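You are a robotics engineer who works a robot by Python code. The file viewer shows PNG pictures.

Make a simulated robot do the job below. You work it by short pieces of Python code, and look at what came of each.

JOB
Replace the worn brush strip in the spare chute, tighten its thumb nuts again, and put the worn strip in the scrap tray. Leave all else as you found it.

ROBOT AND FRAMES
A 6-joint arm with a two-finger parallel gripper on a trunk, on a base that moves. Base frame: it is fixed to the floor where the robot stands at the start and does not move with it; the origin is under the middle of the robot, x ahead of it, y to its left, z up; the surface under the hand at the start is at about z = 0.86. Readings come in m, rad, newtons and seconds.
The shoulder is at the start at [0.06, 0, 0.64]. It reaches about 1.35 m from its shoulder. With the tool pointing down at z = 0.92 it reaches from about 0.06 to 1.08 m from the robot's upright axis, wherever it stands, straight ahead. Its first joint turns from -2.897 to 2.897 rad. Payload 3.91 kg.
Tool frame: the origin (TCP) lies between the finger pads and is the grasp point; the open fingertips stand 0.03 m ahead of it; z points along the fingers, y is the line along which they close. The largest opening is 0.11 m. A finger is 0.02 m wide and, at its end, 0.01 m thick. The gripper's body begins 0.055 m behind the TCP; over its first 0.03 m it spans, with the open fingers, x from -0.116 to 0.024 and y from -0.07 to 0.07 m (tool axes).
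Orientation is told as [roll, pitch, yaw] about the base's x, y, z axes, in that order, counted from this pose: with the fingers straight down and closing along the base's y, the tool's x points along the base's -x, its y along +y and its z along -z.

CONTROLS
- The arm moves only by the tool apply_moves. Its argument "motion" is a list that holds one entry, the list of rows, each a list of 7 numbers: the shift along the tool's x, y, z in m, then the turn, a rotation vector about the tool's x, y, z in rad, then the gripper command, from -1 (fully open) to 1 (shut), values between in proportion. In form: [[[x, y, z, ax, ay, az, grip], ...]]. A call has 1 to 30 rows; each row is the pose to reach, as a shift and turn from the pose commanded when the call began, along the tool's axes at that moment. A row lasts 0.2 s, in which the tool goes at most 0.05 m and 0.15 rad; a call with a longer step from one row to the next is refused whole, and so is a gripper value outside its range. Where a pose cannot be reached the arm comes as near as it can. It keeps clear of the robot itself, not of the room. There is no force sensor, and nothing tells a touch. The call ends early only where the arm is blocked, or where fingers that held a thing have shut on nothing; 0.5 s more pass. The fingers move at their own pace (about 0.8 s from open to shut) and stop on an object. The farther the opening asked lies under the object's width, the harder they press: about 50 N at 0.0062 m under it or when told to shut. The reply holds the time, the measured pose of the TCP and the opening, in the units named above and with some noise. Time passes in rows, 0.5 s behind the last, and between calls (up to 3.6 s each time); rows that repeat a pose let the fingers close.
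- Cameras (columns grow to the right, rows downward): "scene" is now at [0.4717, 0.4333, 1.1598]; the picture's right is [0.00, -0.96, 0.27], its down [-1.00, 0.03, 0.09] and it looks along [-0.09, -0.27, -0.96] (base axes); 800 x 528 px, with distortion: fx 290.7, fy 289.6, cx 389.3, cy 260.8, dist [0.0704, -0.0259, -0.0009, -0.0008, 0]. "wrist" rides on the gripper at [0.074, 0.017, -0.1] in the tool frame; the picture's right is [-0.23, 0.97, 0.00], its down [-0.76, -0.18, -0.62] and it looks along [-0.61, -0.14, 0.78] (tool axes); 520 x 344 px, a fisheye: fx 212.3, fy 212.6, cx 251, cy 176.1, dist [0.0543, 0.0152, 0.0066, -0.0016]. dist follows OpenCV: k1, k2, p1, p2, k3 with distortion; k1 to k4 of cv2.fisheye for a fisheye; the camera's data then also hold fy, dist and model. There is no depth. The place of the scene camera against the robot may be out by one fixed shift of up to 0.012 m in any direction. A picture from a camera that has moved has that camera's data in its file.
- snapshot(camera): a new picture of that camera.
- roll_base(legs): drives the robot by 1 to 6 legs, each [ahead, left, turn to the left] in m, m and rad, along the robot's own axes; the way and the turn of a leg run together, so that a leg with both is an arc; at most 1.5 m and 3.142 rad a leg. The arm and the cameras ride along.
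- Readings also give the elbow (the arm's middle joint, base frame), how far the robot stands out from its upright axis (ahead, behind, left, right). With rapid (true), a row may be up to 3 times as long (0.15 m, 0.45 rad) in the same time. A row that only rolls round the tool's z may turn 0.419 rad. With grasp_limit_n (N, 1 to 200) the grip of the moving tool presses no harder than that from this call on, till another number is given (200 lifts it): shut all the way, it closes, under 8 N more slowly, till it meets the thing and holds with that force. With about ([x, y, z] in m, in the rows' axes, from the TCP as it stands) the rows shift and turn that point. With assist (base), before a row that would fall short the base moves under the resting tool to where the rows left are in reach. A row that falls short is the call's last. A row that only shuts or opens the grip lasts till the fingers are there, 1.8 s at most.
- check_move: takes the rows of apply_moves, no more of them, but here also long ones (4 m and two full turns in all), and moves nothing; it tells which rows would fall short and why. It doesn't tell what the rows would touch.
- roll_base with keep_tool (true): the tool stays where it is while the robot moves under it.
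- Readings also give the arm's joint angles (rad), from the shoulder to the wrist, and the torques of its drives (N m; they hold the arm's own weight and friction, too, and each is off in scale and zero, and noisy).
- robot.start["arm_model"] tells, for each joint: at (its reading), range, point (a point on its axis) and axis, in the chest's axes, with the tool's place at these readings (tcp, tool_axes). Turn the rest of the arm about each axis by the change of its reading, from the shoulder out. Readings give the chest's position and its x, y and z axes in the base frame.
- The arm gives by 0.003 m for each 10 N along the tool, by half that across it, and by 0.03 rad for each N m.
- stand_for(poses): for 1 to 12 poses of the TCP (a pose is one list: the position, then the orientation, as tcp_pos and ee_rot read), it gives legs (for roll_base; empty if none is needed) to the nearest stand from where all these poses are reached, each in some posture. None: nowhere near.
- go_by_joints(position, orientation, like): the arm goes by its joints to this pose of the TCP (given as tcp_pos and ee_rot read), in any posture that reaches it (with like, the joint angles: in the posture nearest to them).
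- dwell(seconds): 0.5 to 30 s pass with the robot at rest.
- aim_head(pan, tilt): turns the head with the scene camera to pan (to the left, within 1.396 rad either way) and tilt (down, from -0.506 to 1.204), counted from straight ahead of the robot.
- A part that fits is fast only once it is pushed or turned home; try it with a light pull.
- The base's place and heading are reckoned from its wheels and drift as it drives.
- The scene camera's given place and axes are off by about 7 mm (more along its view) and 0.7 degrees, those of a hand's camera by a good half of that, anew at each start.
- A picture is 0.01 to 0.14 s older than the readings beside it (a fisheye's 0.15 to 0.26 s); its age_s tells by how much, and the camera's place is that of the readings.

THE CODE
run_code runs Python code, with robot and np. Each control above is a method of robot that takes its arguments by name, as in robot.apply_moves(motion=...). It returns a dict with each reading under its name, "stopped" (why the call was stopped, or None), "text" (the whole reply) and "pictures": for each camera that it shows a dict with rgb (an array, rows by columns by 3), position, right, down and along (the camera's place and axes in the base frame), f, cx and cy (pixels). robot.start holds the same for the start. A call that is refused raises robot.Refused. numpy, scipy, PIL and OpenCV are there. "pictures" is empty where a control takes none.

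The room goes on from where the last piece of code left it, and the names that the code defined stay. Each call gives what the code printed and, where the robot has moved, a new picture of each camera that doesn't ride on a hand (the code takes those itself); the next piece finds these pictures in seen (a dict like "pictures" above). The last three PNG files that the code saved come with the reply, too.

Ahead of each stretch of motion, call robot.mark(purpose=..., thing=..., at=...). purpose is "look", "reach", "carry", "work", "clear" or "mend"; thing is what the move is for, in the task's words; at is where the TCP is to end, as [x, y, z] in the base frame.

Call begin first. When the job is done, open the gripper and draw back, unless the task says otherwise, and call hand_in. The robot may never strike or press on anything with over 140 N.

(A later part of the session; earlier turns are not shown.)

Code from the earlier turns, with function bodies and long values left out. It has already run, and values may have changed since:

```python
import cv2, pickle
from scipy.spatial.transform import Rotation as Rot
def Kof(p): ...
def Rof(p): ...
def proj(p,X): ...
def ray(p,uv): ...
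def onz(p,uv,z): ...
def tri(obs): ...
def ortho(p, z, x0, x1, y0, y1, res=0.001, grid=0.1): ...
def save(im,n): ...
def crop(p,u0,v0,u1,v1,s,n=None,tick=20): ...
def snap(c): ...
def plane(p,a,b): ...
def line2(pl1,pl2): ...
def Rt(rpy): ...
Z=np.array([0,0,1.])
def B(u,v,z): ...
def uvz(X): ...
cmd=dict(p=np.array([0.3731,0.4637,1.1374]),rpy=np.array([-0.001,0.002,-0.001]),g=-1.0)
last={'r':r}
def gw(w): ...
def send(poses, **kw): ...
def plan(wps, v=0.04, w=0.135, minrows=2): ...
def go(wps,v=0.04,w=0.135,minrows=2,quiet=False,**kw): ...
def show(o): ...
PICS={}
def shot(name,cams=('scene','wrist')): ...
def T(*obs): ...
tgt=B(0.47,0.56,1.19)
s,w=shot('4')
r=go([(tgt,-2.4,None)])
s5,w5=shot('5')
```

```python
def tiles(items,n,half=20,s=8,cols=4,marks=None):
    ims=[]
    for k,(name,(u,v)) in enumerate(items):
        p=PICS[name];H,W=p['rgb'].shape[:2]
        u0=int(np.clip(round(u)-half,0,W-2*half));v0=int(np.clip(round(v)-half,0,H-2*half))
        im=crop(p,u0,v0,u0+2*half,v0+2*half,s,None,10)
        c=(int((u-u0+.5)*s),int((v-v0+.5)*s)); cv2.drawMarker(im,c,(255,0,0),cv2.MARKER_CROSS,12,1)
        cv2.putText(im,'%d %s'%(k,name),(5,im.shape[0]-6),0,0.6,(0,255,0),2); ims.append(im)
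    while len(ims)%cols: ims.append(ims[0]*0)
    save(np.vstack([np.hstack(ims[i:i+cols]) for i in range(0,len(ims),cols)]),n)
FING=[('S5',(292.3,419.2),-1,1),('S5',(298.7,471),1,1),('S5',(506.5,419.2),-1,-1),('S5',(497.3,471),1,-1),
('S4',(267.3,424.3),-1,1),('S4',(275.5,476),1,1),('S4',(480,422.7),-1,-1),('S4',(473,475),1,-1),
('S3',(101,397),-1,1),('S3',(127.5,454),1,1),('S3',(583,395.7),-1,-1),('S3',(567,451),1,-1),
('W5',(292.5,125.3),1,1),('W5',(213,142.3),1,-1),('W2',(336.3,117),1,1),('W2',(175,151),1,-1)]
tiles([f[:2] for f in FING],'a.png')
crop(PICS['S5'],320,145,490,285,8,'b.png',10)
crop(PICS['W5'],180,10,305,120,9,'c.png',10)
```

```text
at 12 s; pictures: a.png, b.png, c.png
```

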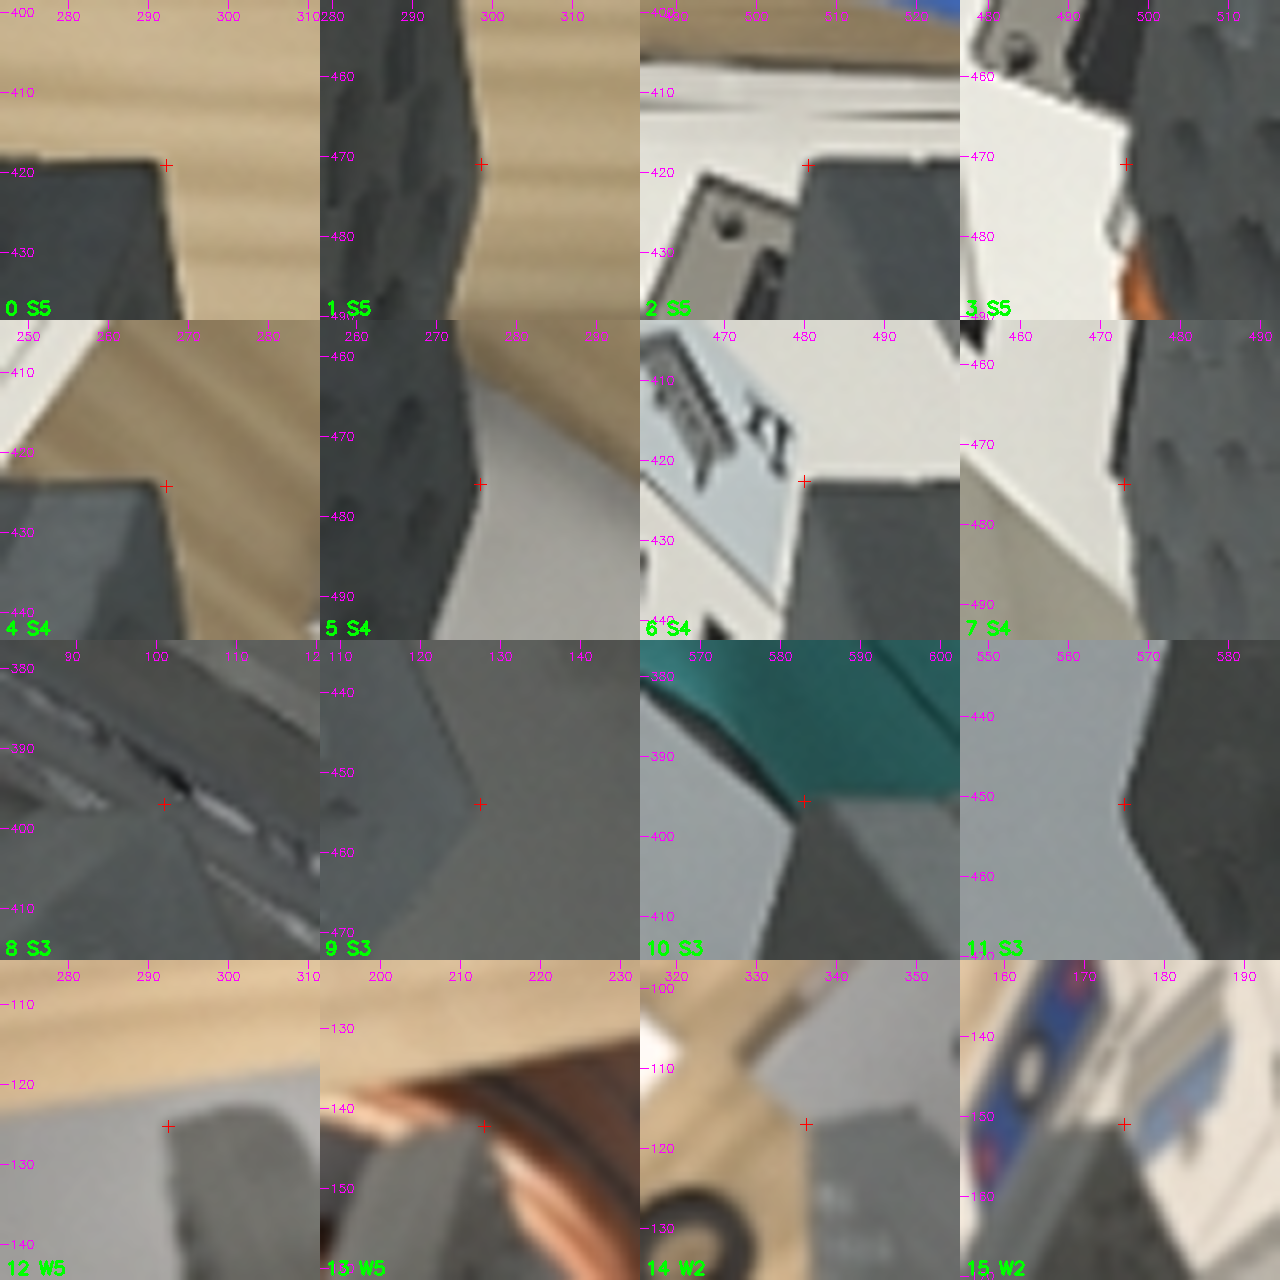

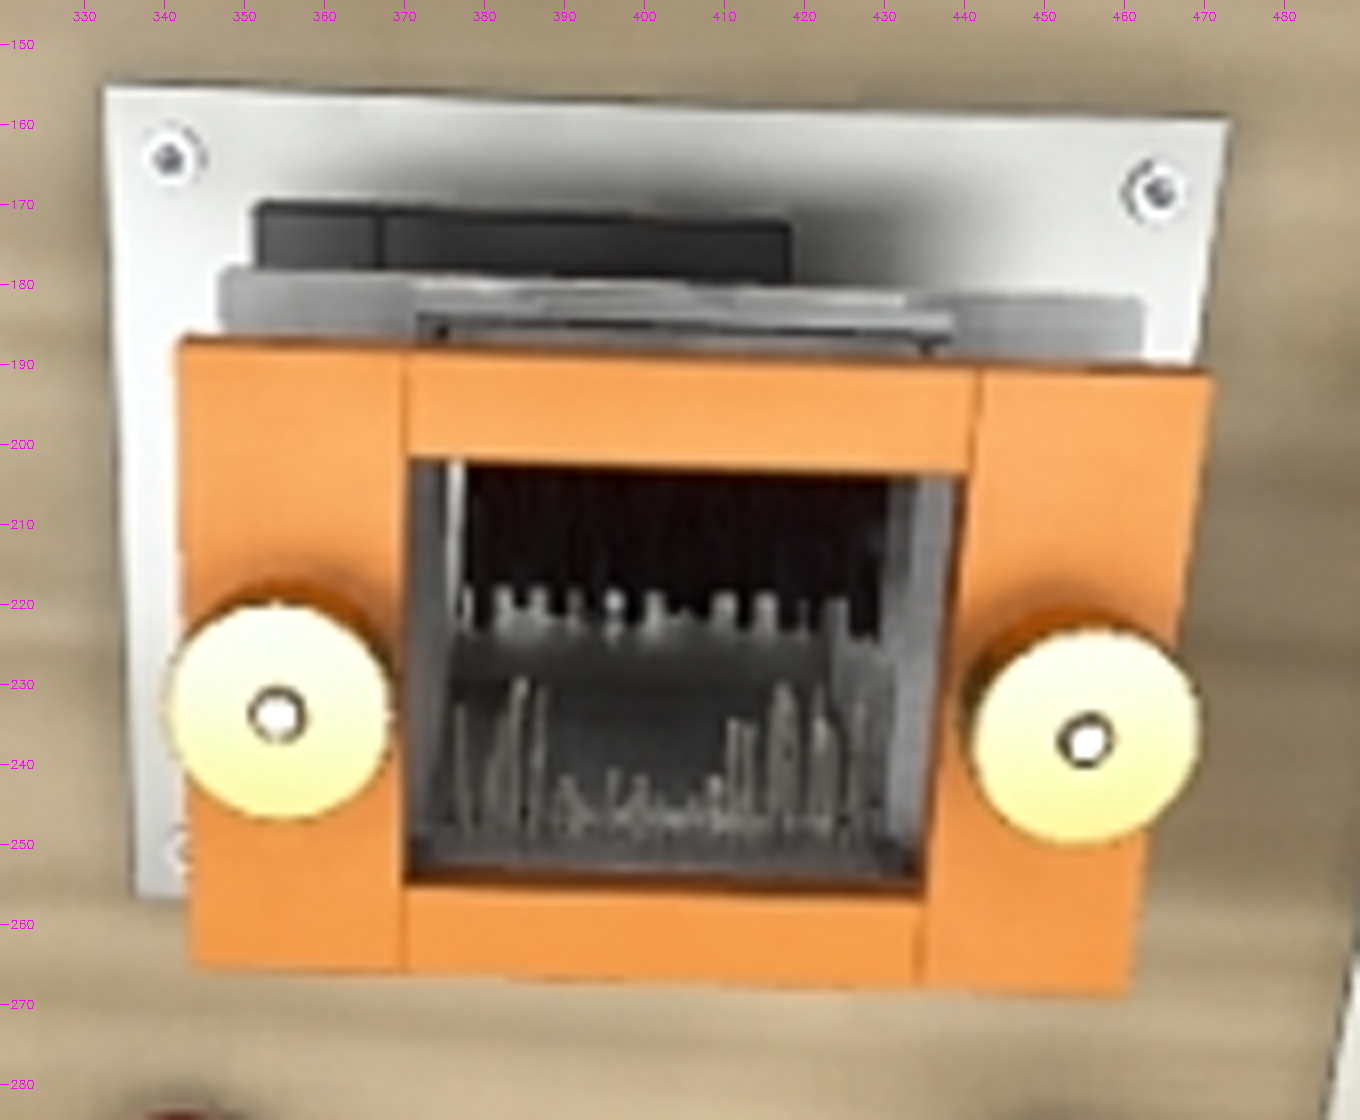

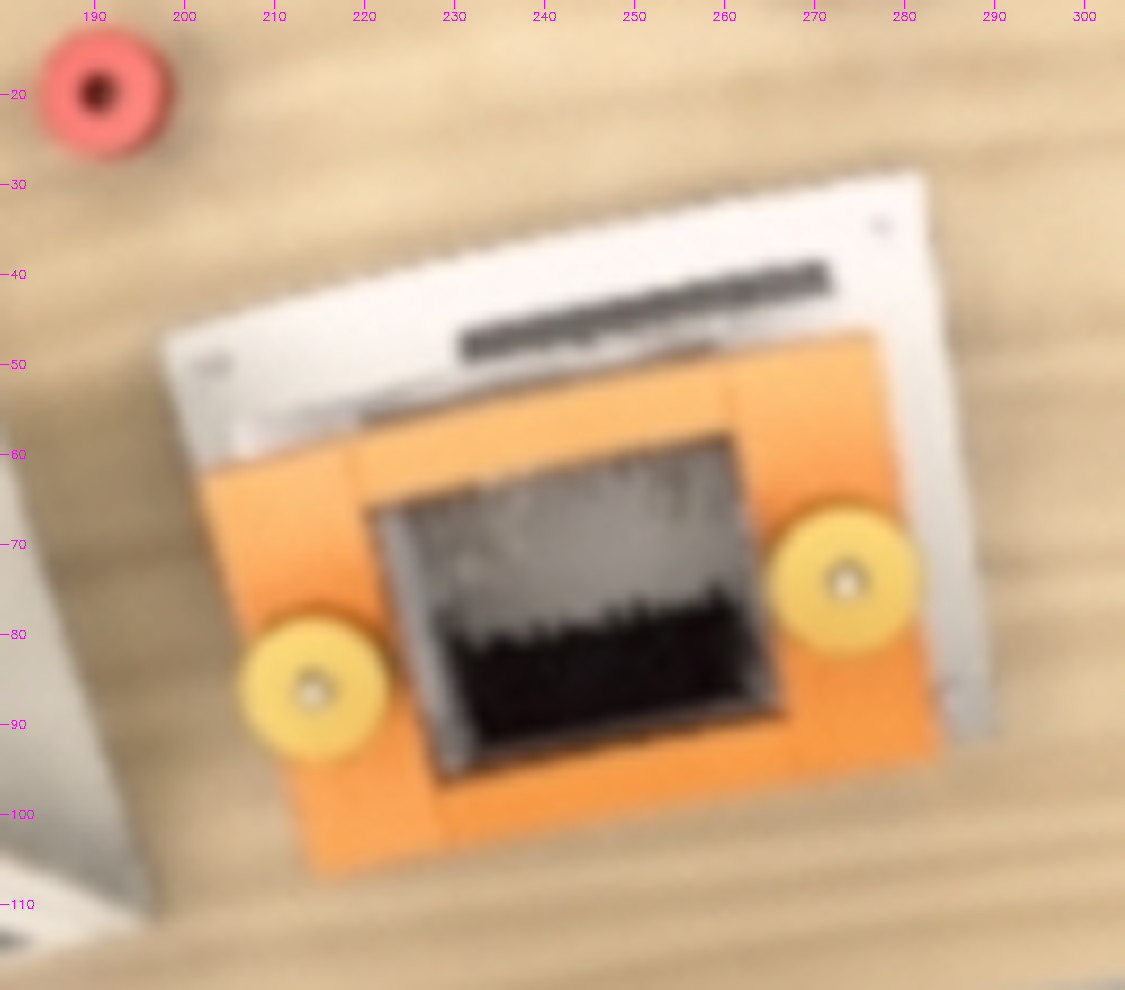

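```python
from scipy.optimize import least_squares
for n,p in PICS.items():
    R=Rt(p['rpy']); print(n,R.T@(p['position']-p['tcp']),Rot.from_matrix(R.T@Rof(p)).as_rotvec())
def px(x,y,u0,v0,s): return (u0+x/s-.5,v0+y/s-.5)
s5=lambda x,y:('S5',px(x,y,320,145,8)); w5=lambda x,y:('W5',px(x,y,180,10,9)); s2=lambda x,y:('S2',px(x,y,470,250,7)); s1=lambda x,y:('S1',px(x,y,560,170,6))
f2=lambda n,x,y:(n,px(x,y,0,0,2)); f3=lambda n,x,y:(n,px(x,y,0,0,3))
TR={
'nutR':[s5(278,714),w5(846,581),s2(860,316),s1(876,311)],
'nutL':[s5(1086,739),w5(314,689),s2(669,555)],
'fRN':[s5(177,345),w5(945,762),s2(965,434)],
'fLN':[s5(1213,377),w5(313,883),s2(731,755)],
'fRF':[s5(190,966),w5(876,330),s1(655,213)],
'fLF':[s5(1130,994),w5(198,476),s1(458,456)],
'bRF':[s5(137,896),w5(924,171),s2(441,221),s1(275,321)],
'bLF':[w5(159,339),s2(107,551)],
'bRN':[s5(105,87),w5(998,736)],
'bLN':[s5(1228,120),s2(492,961)],
'redL':[f2('S5',906,598),w5(97,92),f2('S2',939,606),f2('S1',1076,484)],
'redR':[f2('S5',683,592),s2(314,80),s1(148,178)],
'bdBR':[f2('S5',1022,312),f3('W5',590,337),f2('S4',691,33)],
'bdTR':[f2('S5',1327,1007),f3('W5',243,208),s2(752,92),('S1',(788,101))],
'bdBL':[f2('S4',1077,561),f2('S3',810,513),f3('W2',680,67),f3('W0',595,167),f2('S0',700,741)],
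'ftR':[f2('S5',967,608),f3('W5',505,63),f2('S2',891,628),f2('S1',1017,510)],
'tabR':[f2('S5',248,146),f3('W5',1143,328),f2('S2',1306,594),f2('S1',1481,492)],
'tabL':[f2('S4',1285,707),f2('S3',662,706),f3('W5',130,537)],
'alu':[f2('S3',528,149),f2('S2',337,875),f2('S1',351,762),f2('S0',221,213),f3('W2',963,325),f3('W0',960,471)],
}
FING=[('S5',(291.7,418.6),-1,1),('S5',(298.7,471.5),1,1),('S5',(506.3,418.5),-1,-1),('S5',(497.0,471),1,-1),
('S4',(266.8,423.6),-1,1),('S4',(275.7,476),1,1),('S4',(480,422.6),-1,-1),('S4',(473,475),1,-1),
('S3',(101,397),-1,1),('S3',(127.5,453.5),1,1),('S3',(583,395.4),-1,-1),('S3',(566.7,452),1,-1),
('W5',(292.0,125.3),1,1),('W5',(212.8,141.5),1,-1),('W2',(336.3,117),1,1),('W2',(175,151),1,-1)]
def rel(p):
    R=Rt(p['rpy']); return R.T@(p['position']-p['tcp']),R.T@Rof(p)
def avgrel(ns):
    L=[rel(PICS[n]) for n in ns]; return np.mean([l[0] for l in L],0),Rot.from_matrix([l[1] for l in L]).mean().as_matrix()
NOM={'W':avgrel(['W0','W2','W3','W4','W5']),'S':avgrel(['S3','S4','S5'])}
def nom(n):
    if n in('S0','S1','S2'): t,R=rel(PICS[n]); return t,Rot.from_matrix(R).as_matrix()
    return NOM[n[0]]
def key(n): return {'1':'0','3':'2'}.get(n[1:],n[1:])
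rv=lambda a:cv2.Rodrigues(np.asarray(a,float))[0]
CAL=dict(S=np.zeros(6),W=np.zeros(6),d=np.zeros(3),fg=np.zeros(3),pose={})
def toolpose(n,C=None):
    C=C or CAL;p=PICS[n];e=C['pose'].get(key(n),np.zeros(6));return p['tcp']+e[:3],rv(e[3:])@Rt(p['rpy'])
def cam(n,C=None):
    C=C or CAL;p=dict(PICS[n]);t,R=toolpose(n,C);t0,Rn=nom(n);m=C[n[0]]
    p['position']=t+R@(t0+m[:3])+(C['d'] if n[0]=='S' else 0);Rc=R@Rn@rv(m[3:])
    p['right'],p['down'],p['along']=Rc.T;return p
def BA(TR,FING,sig={},sp=0.0005,sr=0.0015,verbose=True):
    global CAL
    names=sorted({n for o in TR.values() for n,_ in o}|{f[0] for f in FING});keys=sorted({key(n) for n in names});ids=list(TR)
    byim={n:[(i,uv,sig.get(k,0.8)) for i,k in enumerate(ids) for m,uv in TR[k] if m==n] for n in names}
    byim={n:(np.array([a[0] for a in l],int),np.array([a[1] for a in l]).reshape(-1,2),np.array([a[2] for a in l])) for n,l in byim.items()}
    loc={}
    for n in names:
        if len(byim[n][0]):
            q=dict(PICS[n]);q['right'],q['down'],q['along']=np.eye(3);loc[n]=ray(q,byim[n][1])
    def unpack(x): return dict(S=x[:6],W=x[6:12],d=x[12:15],fg=x[15:18],pose={k:x[18+6*i:24+6*i] for i,k in enumerate(keys)})
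    def f(x,full=False):
        C=unpack(x);cs={n:cam(n,C) for n in names};X=None
        for it in range(2):
            A=np.zeros((len(ids),3,3));b=np.zeros((len(ids),3))
            for n in loc:
                i=byim[n][0];v=loc[n]@Rof(cs[n]).T;M=np.eye(3)-v[:,:,None]*v[:,None,:]
                if X is not None: M=M*((cs[n]['f']/np.linalg.norm(X[i]-cs[n]['position'],axis=1))**2)[:,None,None]
                np.add.at(A,i,M);np.add.at(b,i,M@cs[n]['position'])
            X=np.linalg.solve(A,b[...,None])[...,0]
        res={n:proj(cs[n],X[byim[n][0]])-byim[n][1] for n in loc};fr=[]
        for n,uv,sx,sy in FING:
            t,R=toolpose(n,C);fg=C['fg'];fr.append(proj(cs[n],t+R@np.array([sx*(0.01+fg[0]),sy*(PICS[n]['w']/2+fg[1]),0.03+fg[2]]))[0]-uv)
        if full: return X,res,np.array(fr)
        return np.concatenate([(res[n]/byim[n][2][:,None]).ravel() for n in loc]+[np.ravel(fr)/0.8,x[:3]/.007,x[3:6]/.012,x[6:9]/.004,x[9:12]/.008,x[12:15]/.008,x[15:18]/[.002,.001,.0005],(x[18:].reshape(-1,6)/[sp,sp,sp,sr,sr,sr]).ravel()])
    x0=np.r_[CAL['S'],CAL['W'],CAL['d'],CAL['fg'],np.concatenate([CAL['pose'].get(k,np.zeros(6)) for k in keys])]
    o=least_squares(f,x0,loss='soft_l1',f_scale=2,x_scale=0.001,max_nfev=40);CAL=unpack(o.x);X,res,fr=f(o.x,True)
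    if verbose:
        print({k:v for k,v in CAL.items() if k!='pose'}); print('sd',np.sqrt(np.diag(np.linalg.inv(o.jac.T@o.jac)))[:18])
        for k in keys: print(k,CAL['pose'][k])
        print({n:(len(r),round(float(np.sqrt((r**2).mean())),2)) for n,r in res.items()},'fing',np.sqrt((fr**2).mean()))
    return dict(zip(ids,X))
PT=BA(TR,FING)
for k,X in PT.items(): print(k,uvz(X))
```

```text
S0 [-0.0986 -0.0303 -0.0226] [ 0.1403  0.2843 -1.5472]
W0 [ 0.0762  0.0167 -0.0988] [-0.4794 -0.6024  1.7234]
S1 [-0.1589 -0.0169 -0.0472] [ 0.5492 -0.2387 -1.5805]
S2 [-0.1592 -0.0173 -0.0474] [ 0.5494 -0.239  -1.5805]
W2 [ 0.0752  0.0155 -0.0997] [-0.4775 -0.6034  1.7209]
S3 [-0.0679 -0.0004 -0.0185] [-0.2896  0.2899 -1.5523]
W3 [ 0.0752  0.0155 -0.0997] [-0.4773 -0.6034  1.721 ]
S4 [-0.0682  0.     -0.0183] [-0.2891  0.29   -1.55  ]
W4 [ 0.0737  0.0171 -0.0989] [-0.4781 -0.6061  1.7227]
S5 [-0.0676 -0.0001 -0.0183] [-0.2908  0.2874 -1.55  ]
W5 [ 0.0742  0.0182 -0.0988] [-0.4799 -0.6023  1.7264]
{'S': array([ 0.0023, -0.0019, -0.002 , -0.0039,  0.005 , -0.0022]), 'W': array([-0.0043, -0.0028,  0.0058,  0.0001,  0.0006,  0.0025]), 'd': array([-0.0014, -0.0078,  0.0034]), 'fg': array([-0.0007,  0.0007, -0.0001])}
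sd [0.0003 0.0002 0.0053 0.0016 0.0015 0.0011 0.0006 0.0005 0.0008 0.0024
 0.0022 0.0022 0.0001 0.0001 0.0053 0.0001 0.0001 0.0005]
0 [-0.0003  0.0001  0.      0.0005  0.0005 -0.0004]
2 [ 0.     -0.0001 -0.0003 -0.     -0.0003  0.0002]
4 [0.     0.0001 0.     0.0003 0.0001 0.0004]
5 [ 0.0002 -0.0001  0.0003  0.0002  0.0003 -0.0009]
{'S0': (2, 0.56), 'S1': (10, 0.27), 'S2': (13, 0.22), 'S3': (3, 0.47), 'S4': (3, 0.33), 'S5': (15, 0.24), 'W0': (2, 0.56), 'W2': (2, 0.62), 'W5': (15, 0.35)} fing 0.306481709791074
nutR [0.5027 0.5591 0.9666]
nutL [0.4126 0.5589 0.9666]
fRN [0.5152 0.5214 0.9515]
fLN [0.3998 0.5211 0.9512]
fRF [0.5155 0.5969 0.9499]
fLF [0.3995 0.5966 0.9508]
bRF [0.5373 0.6205 0.8633]
bLF [0.3778 0.6199 0.8635]
bRN [0.5365 0.4983 0.8682]
bLN [0.3786 0.4974 0.8637]
redL [0.383  0.671  0.8752]
redR [0.5313 0.6719 0.8747]
bdBR [0.3374 0.4923 0.8646]
bdTR [0.3379 0.6429 1.1244]
bdBL [-0.0808  0.4912  0.8624]
ftR [0.3376 0.6841 0.8626]
tabR [0.7442 0.4307 0.8594]
tabL [-0.3111  0.4293  0.856 ]
alu [-0.0581  0.7917  0.8754]
at 12 s; pictures: none, as the robot has not moved
```

```python
def rebase(yaw=False):
    o=last['r'];cmd['p']=np.array(o['tcp_pos']);cmd['rpy']=np.array([o['ee_rot'][0],o['ee_rot'][1],cmd['rpy'][2]])
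# rail size
c=cam('W5');t,R=toolpose('W5')
for uv in [(105,243),(423,196)]:
    v=R.T@ray(c,uv)[0];o=R.T@(c['position']-t);print(o+v*(-0.055-o[2])/v[2])
rebase()
NR=PT['nutR'].copy();NL=PT['nutL'].copy()
robot.mark(purpose='reach',thing='right thumb nut',at=[NR[0],NR[1],0.984])
r=go([(np.r_[NR[:2],1.06],-2.45,None),(np.r_[NR[:2],1.008],-2.45,None)]);print(r['text'])
s,w=shot('6')
crop(s,0,0,800,528,2,'a.png',50);crop(w,100,0,400,230,5,'b.png',20)
for n in('S6','W6'): print(proj(cam(n),[NR,NL]))
```

```text
[ 0.0214 -0.0562 -0.055 ]
[ 0.0208  0.0572 -0.055 ]
t 14.2 uvz [0.5026 0.559  1.007 ] rot [-0.003, -0.002, -2.447] err [-0.0001  0.     -0.001 ] w 0.0512 tq [-1.22, -25.76, 2.06, -14.82, -0.49, -0.25, -0.16]
time: 14.2
tcp_pos: [0.7516, -0.0145, 1.007]
ee_rot: [-0.003, -0.002, -2.447]
grip_width: 0.0512
joint angles: [0.021, 0.157, 0.0, 1.503, 0.003, 1.48, 2.424]
joint torques: [-1.22, -25.76, 2.06, -14.82, -0.49, -0.25, -0.16]
elbow: [0.196, -0.0018, 1.2197]
joints allow a turn about the tool's z of: [0.524, -5.411]
robot x, y, heading: [0.0007, 0.0021, -0.002]
stands out: [0.845, 0.305, 0.305, 0.305]
chest position: [0.0621, 0.0011, 0.6393]
chest axes: [[1.0, 0.0, -0.0038], [0.0, 1.0, 0.0001], [0.0038, -0.0001, 1.0]]
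head pan, tilt: [0.002, 0.37]
[[397.639  409.5869]
 [715.9815 407.9604]]
[[254.827  137.4835]
 [148.4032 163.9335]]
at 14 s; pictures: scene, a.png, b.png
```

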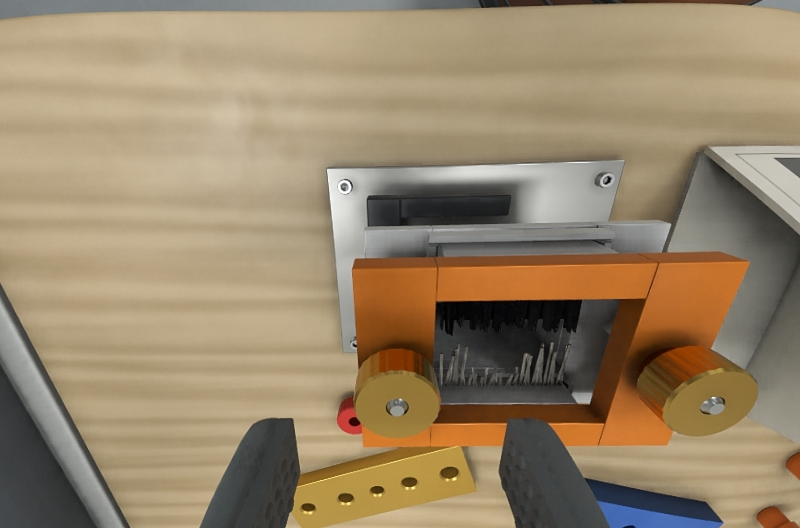

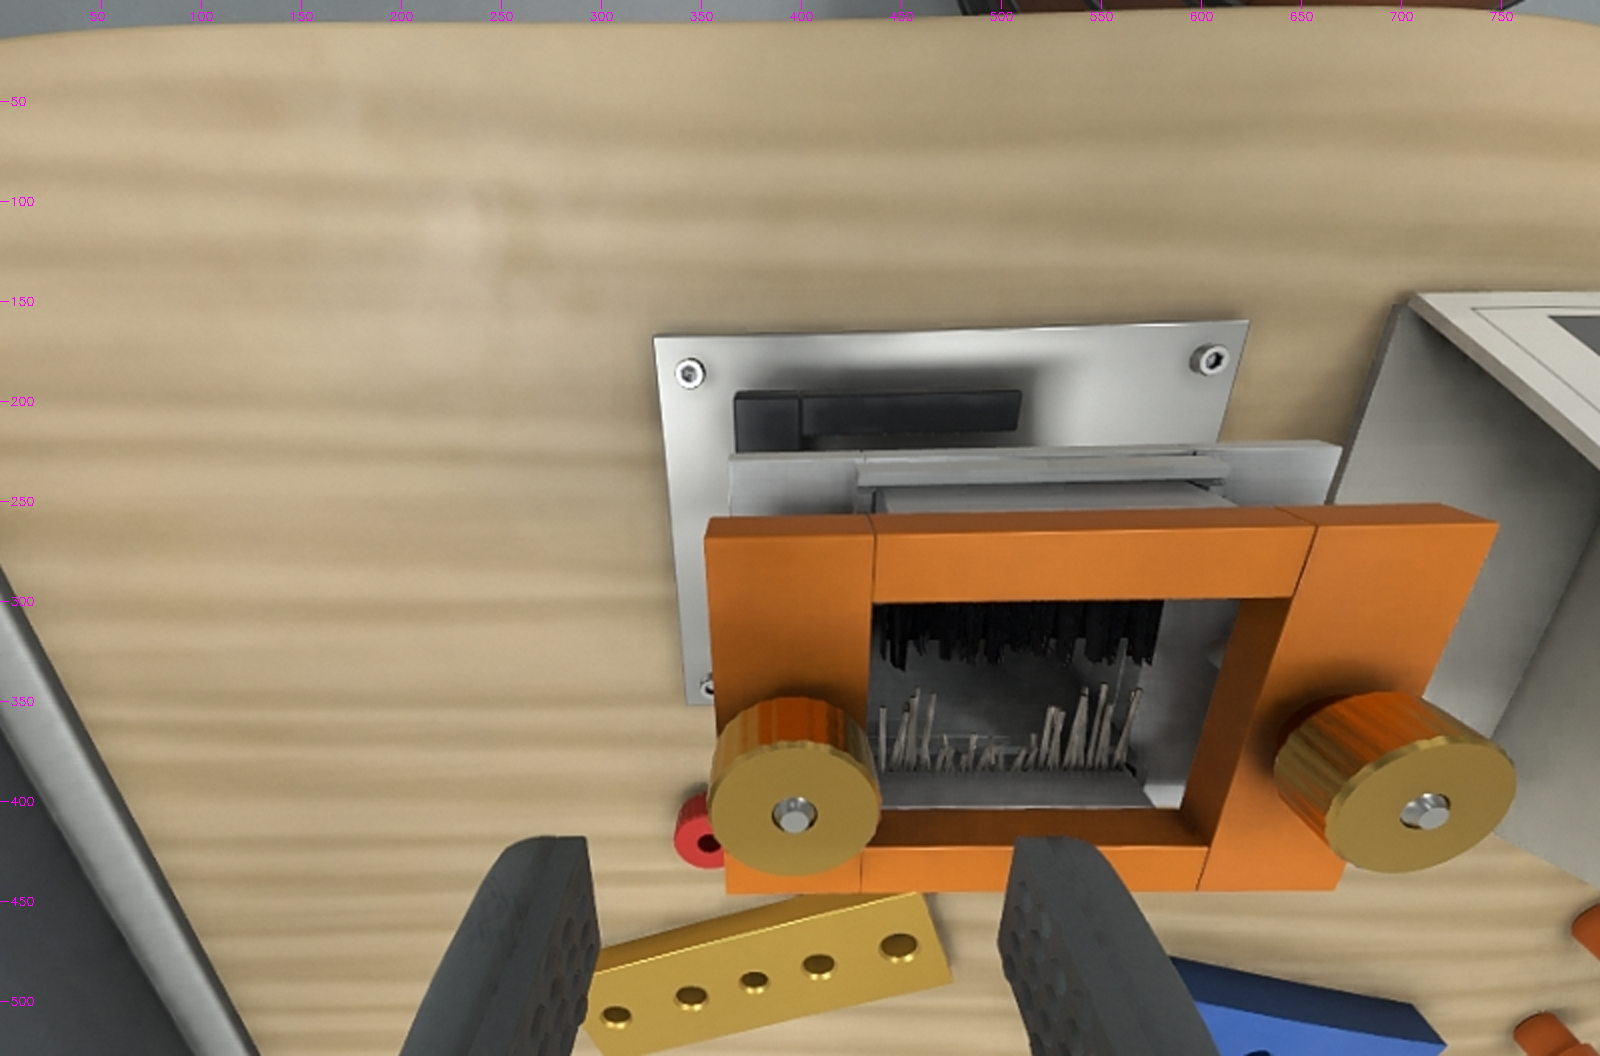

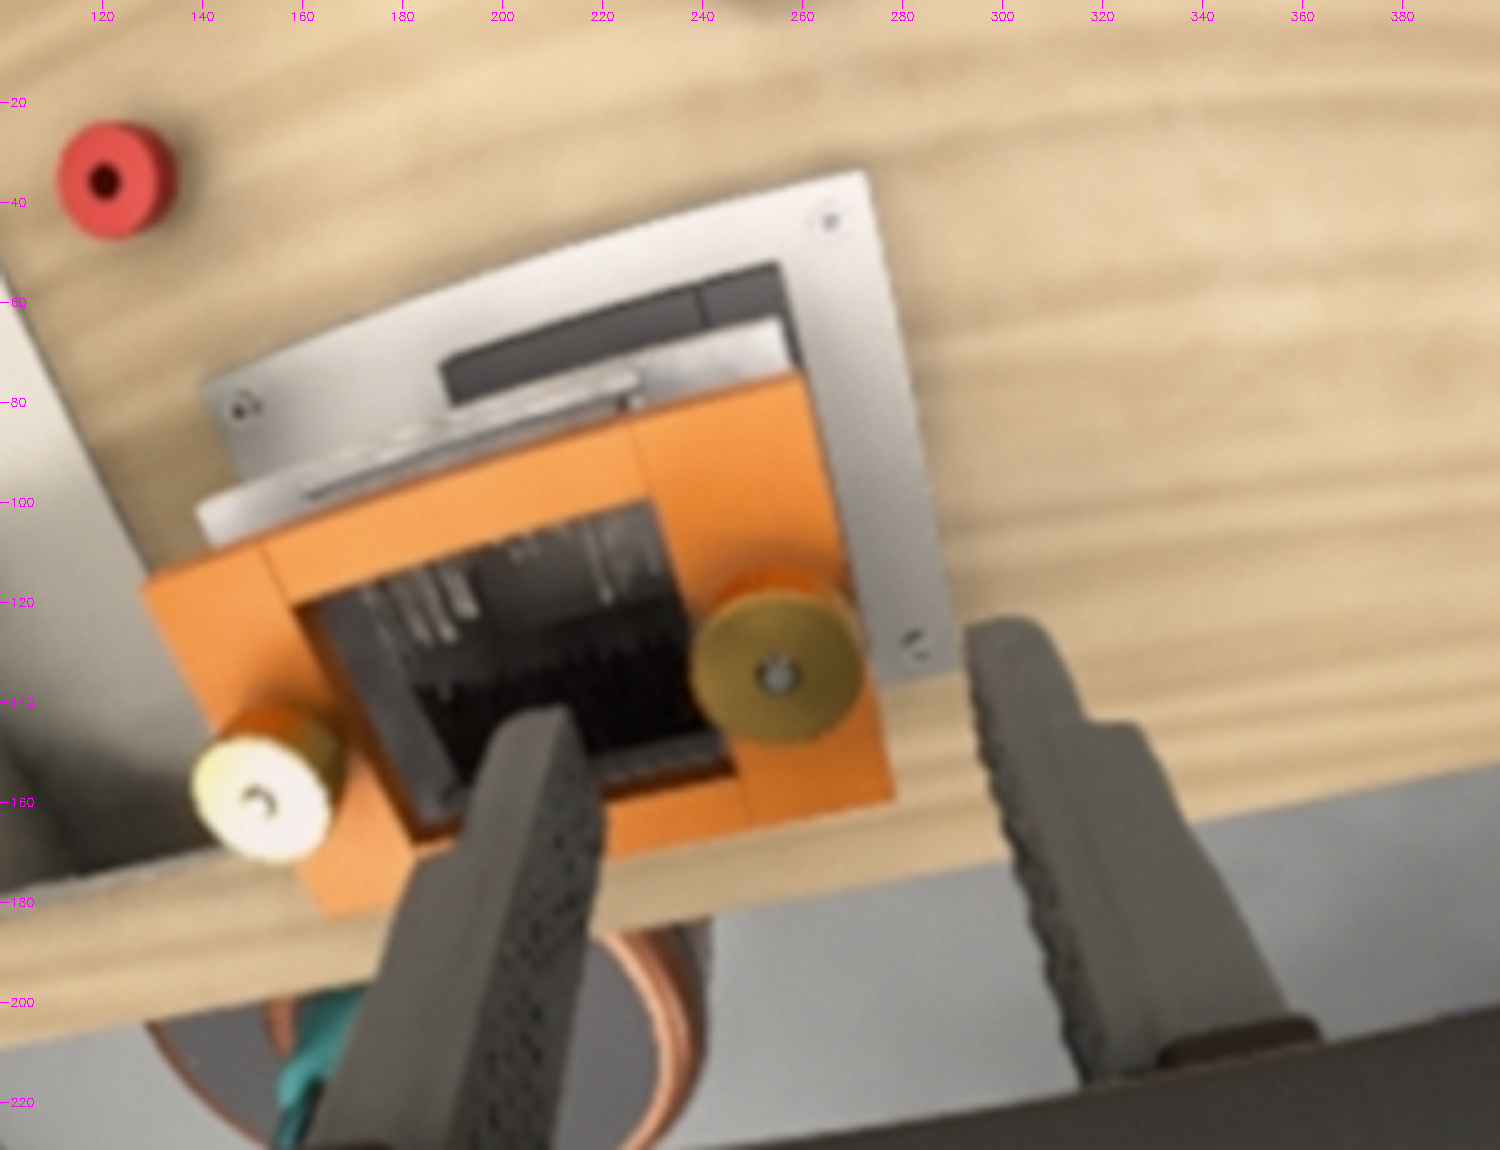

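```python
w6=lambda x,y:('W6',px(x,y,100,0,5))
TR['nutR']+=[f2('S6',795,814),w6(777,672)]
TR['nutL']+=[f2('S6',1423,809),w6(259,801)]
TR['fRN']+=[f2('S6',705,536),w6(897,798)]
TR['fLN']+=[f2('S6',1499,522),w6(328,918)]
TR['fRF']+=[f2('S6',726,893),w6(803,372)]
TR['fLF']+=[f2('S6',1335,890),w6(141,588)]
TR['bRF']+=[f2('S6',686,705),w6(865,169)]
TR['bLF']+=[w6(199,384)]
TR['bRN']+=[f2('S6',654,337),w6(961,668)]
TR['bLN']+=[f2('S6',1249,320)]
TR['redL']+=[w6(105,181)]
TR['redR']+=[f2('S6',708,843)]
FING+=[('S6',px(586,836.5,0,0,2),-1,1),('S6',px(1016,836.5,0,0,2),-1,-1)]
PT=BA(TR,FING)
for k,X in PT.items(): print(k,uvz(X))
def T(*obs):
    X,res=tri([(cam(n),uv) for n,uv in obs]); print('uvz',uvz(X),'res',np.array(res).tolist()); return X
def circ(c,r,n=48): a=np.linspace(0,2*np.pi,n+1); return np.array(c)+r*np.c_[np.cos(a),np.sin(a),0*a]
def over(n,box,s,curves,fn=None,tick=20):
    c=cam(n);im=crop(c,*box,s,None,tick)
    for cv_ in curves:
        cv_=np.atleast_2d(cv_)
        if 1<len(cv_)<12: cv_=np.vstack([np.linspace(cv_[i],cv_[i+1],10) for i in range(len(cv_)-1)])
        q=(proj(c,cv_)-box[:2]+.5)*s
        if len(q)==1: cv2.drawMarker(im,tuple(int(a) for a in q[0]),(0,255,0),cv2.MARKER_CROSS,10,1)
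        else: cv2.polylines(im,[np.int32(q*16)],False,(0,255,255),1,cv2.LINE_AA,4)
    if fn: save(im,fn)
    return im
NR=PT['nutR'].copy();NL=PT['nutL'].copy()
cs=[circ(NR,.0125),circ(NR-.016*Z,.0125),circ(NL,.0125),circ(NL-.016*Z,.0125),circ(NR,.003),circ(NL,.003)]
over('S6',(340,320,460,450),8,cs,'a.png');over('S6',(620,320,780,450),8,cs,'b.png');over('W6',(125,100,290,190),8,cs,'c.png')
```

```text
{'S': array([ 0.0026, -0.002 , -0.003 , -0.0032,  0.0038, -0.0019]), 'W': array([-0.0038, -0.0032,  0.0031,  0.0019,  0.0021,  0.0022]), 'd': array([-0.0013, -0.0078,  0.0021]), 'fg': array([-0.0007,  0.0005, -0.    ])}
sd [0.0003 0.0002 0.0053 0.0014 0.0013 0.0011 0.0006 0.0005 0.0008 0.0022
 0.0021 0.0021 0.0001 0.0001 0.0053 0.0001 0.0001 0.0005]
0 [-0.0002  0.0003 -0.0001  0.0011  0.0007  0.0001]
2 [ 0.0001  0.     -0.0005  0.0003 -0.0002  0.0006]
4 [-0.0001  0.      0.0001  0.0003  0.0005  0.0006]
5 [ 0.0002 -0.0002  0.0002 -0.0001  0.     -0.0006]
6 [-0.0001 -0.0001  0.0003  0.0005  0.0002 -0.    ]
{'S0': (2, 0.62), 'S1': (10, 0.4), 'S2': (13, 0.32), 'S3': (3, 0.44), 'S4': (3, 0.36), 'S5': (15, 0.49), 'S6': (10, 0.59), 'W0': (2, 0.36), 'W2': (2, 0.59), 'W5': (15, 0.65), 'W6': (10, 0.78)} fing 0.6726125469277835
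nutR [0.5029 0.5598 0.965 ]
nutL [0.4127 0.5594 0.9648]
fRN [0.516  0.5218 0.948 ]
fLN [0.3998 0.5214 0.9489]
fRF [0.5162 0.5978 0.9483]
fLF [0.4    0.597  0.9488]
bRF [0.5381 0.6209 0.8625]
bLF [0.3783 0.6205 0.8603]
bRN [0.538  0.4979 0.8618]
bLN [0.3785 0.4974 0.8625]
redL [0.3836 0.6715 0.8729]
redR [0.5321 0.6728 0.8733]
bdBR [0.3376 0.4924 0.8639]
bdTR [0.337  0.6436 1.124 ]
bdBL [-0.0814  0.4911  0.861 ]
ftR [0.3374 0.6849 0.8613]
tabR [0.748  0.43   0.8556]
tabL [-0.3118  0.4296  0.8552]
alu [-0.0587  0.7921  0.8755]
at 14 s; pictures: a.png, b.png, c.png
```

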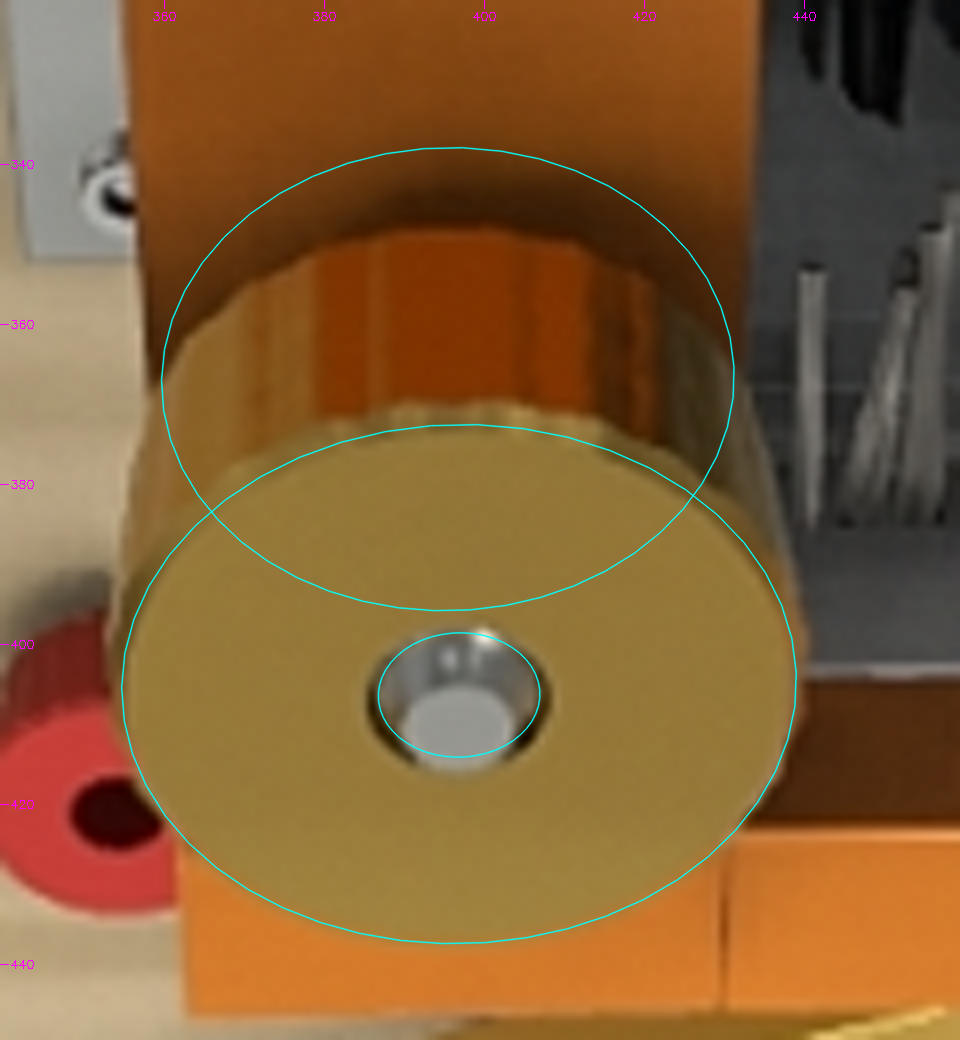

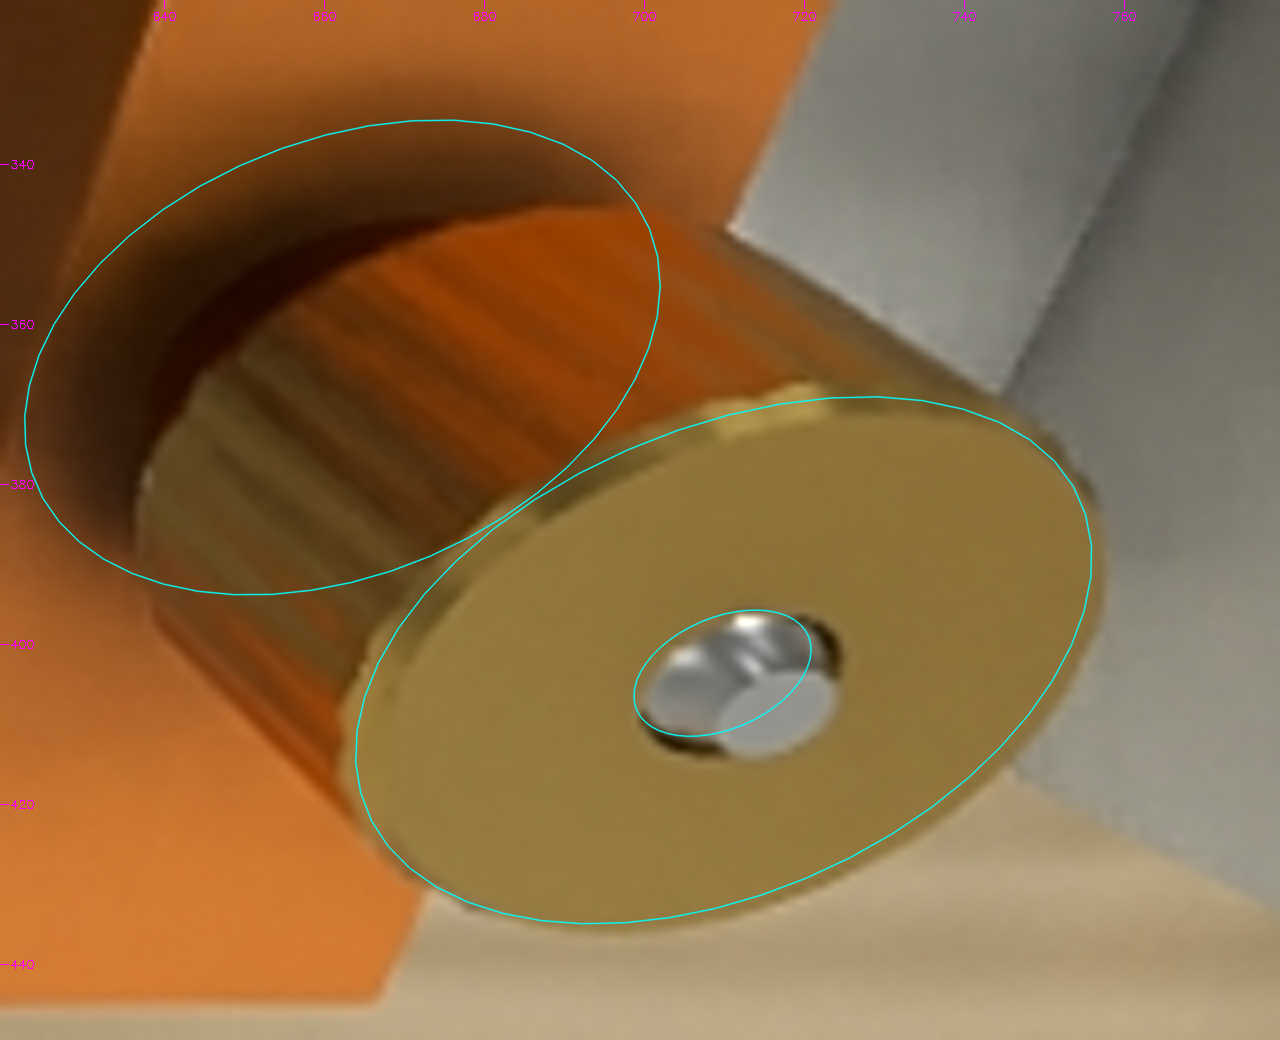

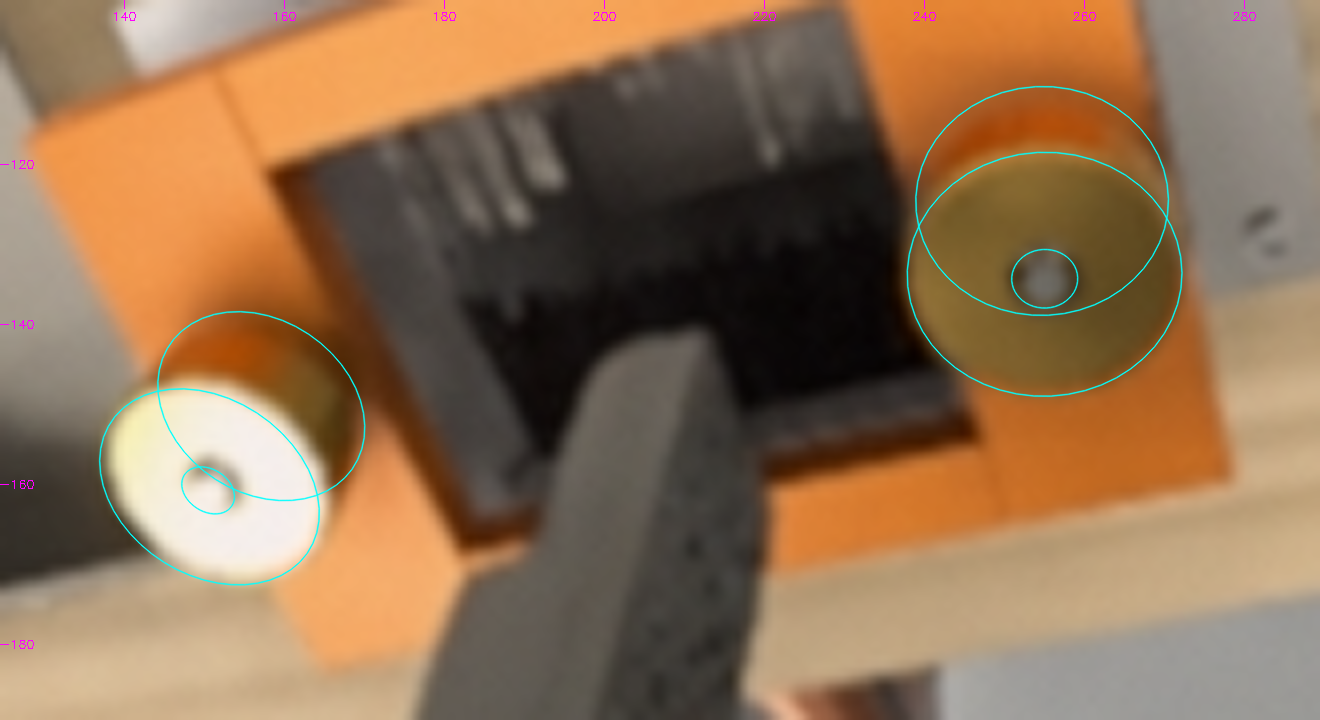

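```python
CAL['iS']=np.zeros(4);CAL['iW']=np.zeros(4)
def cam(n,C=None):
    C=C or CAL;p=dict(PICS[n]);t,R=toolpose(n,C);t0,Rn=nom(n);m=C[n[0]];i=C['i'+n[0]]
    p['position']=t+R@(t0+m[:3])+(C['d'] if n[0]=='S' else 0);Rc=R@Rn@rv(m[3:])
    p['f']*=1+i[0];p['fy']*=1+i[0];p['cx']+=i[1]*200;p['cy']+=i[2]*200;p['dist']=np.array(p['dist'],float);p['dist'][0]+=i[3]
    p['right'],p['down'],p['along']=Rc.T;return p
def BA(TR,FING,sig={},sp=0.0005,sr=0.0015,verbose=True):
    global CAL,RES
    names=sorted({n for o in TR.values() for n,_ in o}|{f[0] for f in FING});keys=sorted({key(n) for n in names});ids=list(TR)
    byim={n:[(i,uv,sig.get(k,0.5)) for i,k in enumerate(ids) for m,uv in TR[k] if m==n] for n in names}
    byim={n:(np.array([a[0] for a in l],int),np.array([a[1] for a in l]).reshape(-1,2),np.array([a[2] for a in l])) for n,l in byim.items() if l}
    def unpack(x): return dict(S=x[:6],W=x[6:12],d=x[12:15],fg=x[15:18],iS=x[18:22],iW=x[22:26],pose={k:x[26+6*i:32+6*i] for i,k in enumerate(keys)})
    def f(x,full=False):
        C=unpack(x);cs={n:cam(n,C) for n in names};X=None;rays={n:ray(cs[n],byim[n][1]) for n in byim}
        for it in range(2):
            A=np.zeros((len(ids),3,3));b=np.zeros((len(ids),3))
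            for n in byim:
                i=byim[n][0];v=rays[n];M=np.eye(3)-v[:,:,None]*v[:,None,:]
                if X is not None: M=M*((cs[n]['f']/np.linalg.norm(X[i]-cs[n]['position'],axis=1))**2)[:,None,None]
                np.add.at(A,i,M);np.add.at(b,i,M@cs[n]['position'])
            X=np.linalg.solve(A,b[...,None])[...,0]
        res={n:proj(cs[n],X[byim[n][0]])-byim[n][1] for n in byim};fr=[]
        for n,uv,sx,sy in FING:
            t,R=toolpose(n,C);fg=C['fg'];fr.append(proj(cs[n],t+R@np.array([sx*(0.01+fg[0]),sy*(PICS[n]['w']/2+fg[1]),0.03+fg[2]]))[0]-uv)
        if full: return X,res,np.array(fr)
        return np.concatenate([(res[n]/byim[n][2][:,None]).ravel() for n in byim]+[np.ravel(fr)/0.6,x[:3]/.007,x[3:6]/.012,x[6:9]/.004,x[9:12]/.008,x[12:15]/.008,x[15:18]/[.002,.001,.0005],x[18:26]/.015,(x[26:].reshape(-1,6)/[sp,sp,sp,sr,sr,sr]).ravel()])
    x0=np.r_[CAL['S'],CAL['W'],CAL['d'],CAL['fg'],CAL['iS'],CAL['iW'],np.concatenate([CAL['pose'].get(k,np.zeros(6)) for k in keys])]
    o=least_squares(f,x0,loss='soft_l1',f_scale=2,x_scale=0.001,max_nfev=40);old=CAL['pose'];CAL=unpack(o.x);X,res,fr=f(o.x,True);CAL['pose']={**old,**CAL['pose']}
    RES={n:{ids[i]:np.round(e,1) for i,e in zip(byim[n][0],res[n])} for n in byim}
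    if verbose:
        print({k:v for k,v in CAL.items() if k!='pose'})
        for k in keys: print(k,CAL['pose'][k])
        print({n:(len(r),round(float(np.sqrt((r**2).mean())),2)) for n,r in res.items()},'fing',np.sqrt((fr**2).mean()))
    return dict(zip(ids,X))
PT=BA(TR,FING)
for k,X in PT.items(): print(k,uvz(X))
def check(poses):
    Rc=Rt(cmd['rpy']);rows=[[float(a) for a in np.r_[Rc.T@(np.array(p)-cmd['p']),Rot.from_matrix(Rc.T@Rt(rpy)).as_rotvec(),g]] for p,rpy,g in poses]
    return robot.check_move(motion=[rows])['text']
NR=PT['nutR'].copy();NL=PT['nutL'].copy()
print(check([(np.r_[NR[:2],0.982],[0,0,y],0) for y in np.arange(-2.7,2.8,0.3)]))
```

```text
{'S': array([ 0.0028, -0.0017, -0.0035, -0.0049,  0.0035, -0.0023]), 'W': array([-0.004 , -0.003 ,  0.0024, -0.0115, -0.0066, -0.0014]), 'd': array([-0.0013, -0.0078,  0.0016]), 'fg': array([-0.0008,  0.0005, -0.    ]), 'iS': array([ 0.0032, -0.0067,  0.0027, -0.0009]), 'iW': array([-0.0008, -0.0077,  0.0163,  0.0059])}
0 [-0.0003  0.0004 -0.0001  0.001   0.0012  0.0003]
2 [ 0.0001  0.0002 -0.0009  0.0014 -0.0001  0.0002]
4 [ 0.0001  0.0001  0.      0.0003 -0.0001  0.0015]
5 [ 0.0004 -0.0005  0.0003 -0.0009  0.0001 -0.001 ]
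6 [-0.0002 -0.0001  0.0004  0.0013  0.0005 -0.    ]
{'S0': (2, 0.61), 'S1': (10, 0.36), 'S2': (13, 0.25), 'S3': (3, 0.36), 'S4': (3, 0.25), 'S5': (15, 0.42), 'S6': (10, 0.44), 'W0': (2, 0.37), 'W2': (2, 0.7), 'W5': (15, 0.57), 'W6': (10, 0.61)} fing 0.7998190995208931
nutR [0.5027 0.5597 0.9652]
nutL [0.4126 0.5593 0.9651]
fRN [0.5157 0.5218 0.9483]
fLN [0.3997 0.5214 0.9491]
fRF [0.5158 0.5977 0.9485]
fLF [0.3998 0.5968 0.949 ]
bRF [0.5372 0.6206 0.863 ]
bLF [0.3783 0.6203 0.8614]
bRN [0.5374 0.4982 0.8617]
bLN [0.3786 0.4976 0.863 ]
redL [0.3835 0.6709 0.8734]
redR [0.5311 0.6722 0.8739]
bdBR [0.337  0.4925 0.8626]
bdTR [0.3371 0.6435 1.1237]
bdBL [-0.0808  0.4906  0.8615]
ftR [0.3376 0.6841 0.8619]
tabR [0.7465 0.4305 0.8562]
tabL [-0.3099  0.4292  0.8557]
alu [-0.0588  0.792   0.8734]
would fall short: row 13, 14, 15, 16, 17, 18, 19 (row 13: joint 6 at its end (1 is at the shoulder); short by 0.001 m and 2.356 rad; another posture of the arm reaches the last pose; with assist the robot looks for a place from which the rows are in reach)
at 14 s; pictures: scene
```

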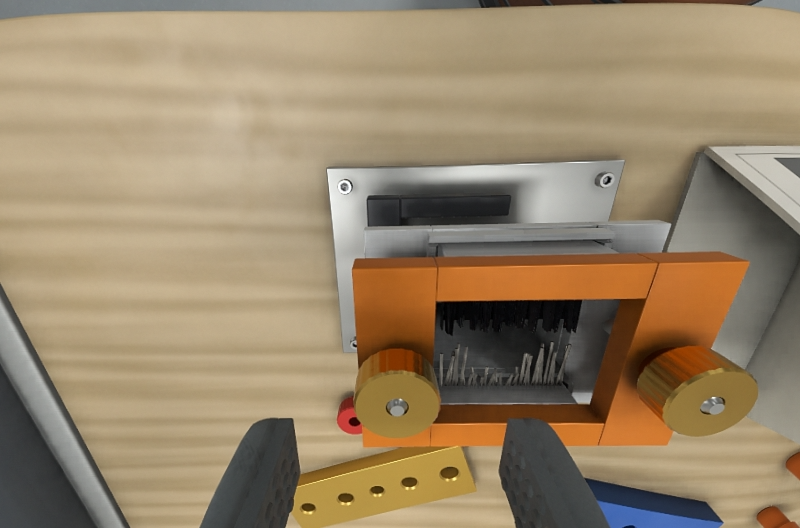

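```python
def mkrows(ch):
    Rc=Rt(cmd['rpy']);rows=[];prev=np.zeros(3)
    for p,rpy,g in ch:
        a=Rot.from_matrix(Rc.T@Rt(rpy)).as_rotvec();n=np.linalg.norm(a)
        if n>1e-6:
            b=a*(1-2*np.pi/n)
            if np.linalg.norm(b-prev)<np.linalg.norm(a-prev): a=b
        prev=a;rows.append([round(float(x),6) for x in np.r_[Rc.T@(np.array(p)-cmd['p']),a,g]])
    return rows
def send(poses,**kw):
    for i in range(0,len(poses),30):
        ch=poses[i:i+30]
        out=robot.apply_moves(motion=[mkrows(ch)],**kw); last['r']=out
        if out['stopped']:
            cmd.update(p=np.array(out['tcp_pos']),rpy=np.array(out['ee_rot']),g=ch[-1][2]); raise RuntimeError('STOPPED '+out['text'])
        cmd.update(p=np.array(ch[-1][0],float),rpy=np.array(ch[-1][1],float),g=ch[-1][2])
    return out
def check(poses): return robot.check_move(motion=[mkrows(poses)])['text']
def show(o): print('t',o['time'],'uvz',uvz(o['tcp_pos']),'rot',o['ee_rot'],'err_mm',np.round(1000*uvz(np.array(o['tcp_pos'])-cmd['p']),1),'dyaw %.3f'%(o['ee_rot'][2]-cmd['rpy'][2]),'w',o['grip_width'],'tq',o['joint torques'])
def grip(g,**kw):
    o=send([(cmd['p'],cmd['rpy'],g)],**kw);show(o);return o
def roll(y,w=0.40):
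    d=y-cmd['rpy'][2];n=1
    while True:
        k=np.arange(n);st=np.minimum(1,np.minimum((k+.8)/2.0,(n-k-.3)/2.0))
        if st.sum()*w>=abs(d):break
        n+=1
    t=np.cumsum(st)/st.sum()
    o=send([(cmd['p'].copy(),cmd['rpy']+np.array([0,0,d*a]),cmd['g']) for a in t]);show(o);return o
robot.mark(purpose='reach',thing='right thumb nut',at=[NR[0],NR[1],0.9825])
go([(np.r_[NR[:2],0.983],-2.6,gw(0.038))])
robot.mark(purpose='work',thing='right thumb nut',at=[NR[0],NR[1],0.9825])
grip(1.0,grasp_limit_n=50)
shot('7')
roll(-2.45)
r=roll(-1.0);print('ahead ext',r['stands out'][0]-r['tcp_pos'][0]);shot('8')
crop(PICS['S7'],200,250,620,528,3,'a.png');crop(PICS['S8'],200,250,620,528,3,'b.png');crop(PICS['W8'],130,60,380,230,5,'c.png')
```

```text
t 15.5 uvz [0.502  0.5603 0.9828] rot [0.003, -0.002, -2.597] err_mm [-0.7  0.6 -0.2] dyaw 0.003 w 0.0371 tq [-1.2, -25.26, 1.87, -15.43, -0.4, -0.13, -0.14]
t 16.1 uvz [0.5027 0.5609 0.9814] rot [0.003, -0.002, -2.599] err_mm [ 0.1  1.2 -1.6] dyaw 0.001 w 0.0243 tq [-1.44, -25.78, 1.41, -14.58, -0.1, 0.11, -0.11]
t 17.1 uvz [0.5026 0.5609 0.9815] rot [0.003, 0.0, -2.456] err_mm [-0.1  1.2 -1.5] dyaw -0.006 w 0.0242 tq [-3.36, -25.14, 1.67, -15.26, -0.07, -0.29, -0.14]
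t 18.8 uvz [0.5021 0.5579 0.9826] rot [-0.002, 0.001, -1.002] err_mm [-0.5 -1.9 -0.4] dyaw -0.002 w 0.0242 tq [-1.67, -23.58, 2.37, -16.29, -0.18, -1.47, -0.12]
ahead ext 0.09160000000000001
at 19 s; pictures: scene, a.png, b.png, c.png
```

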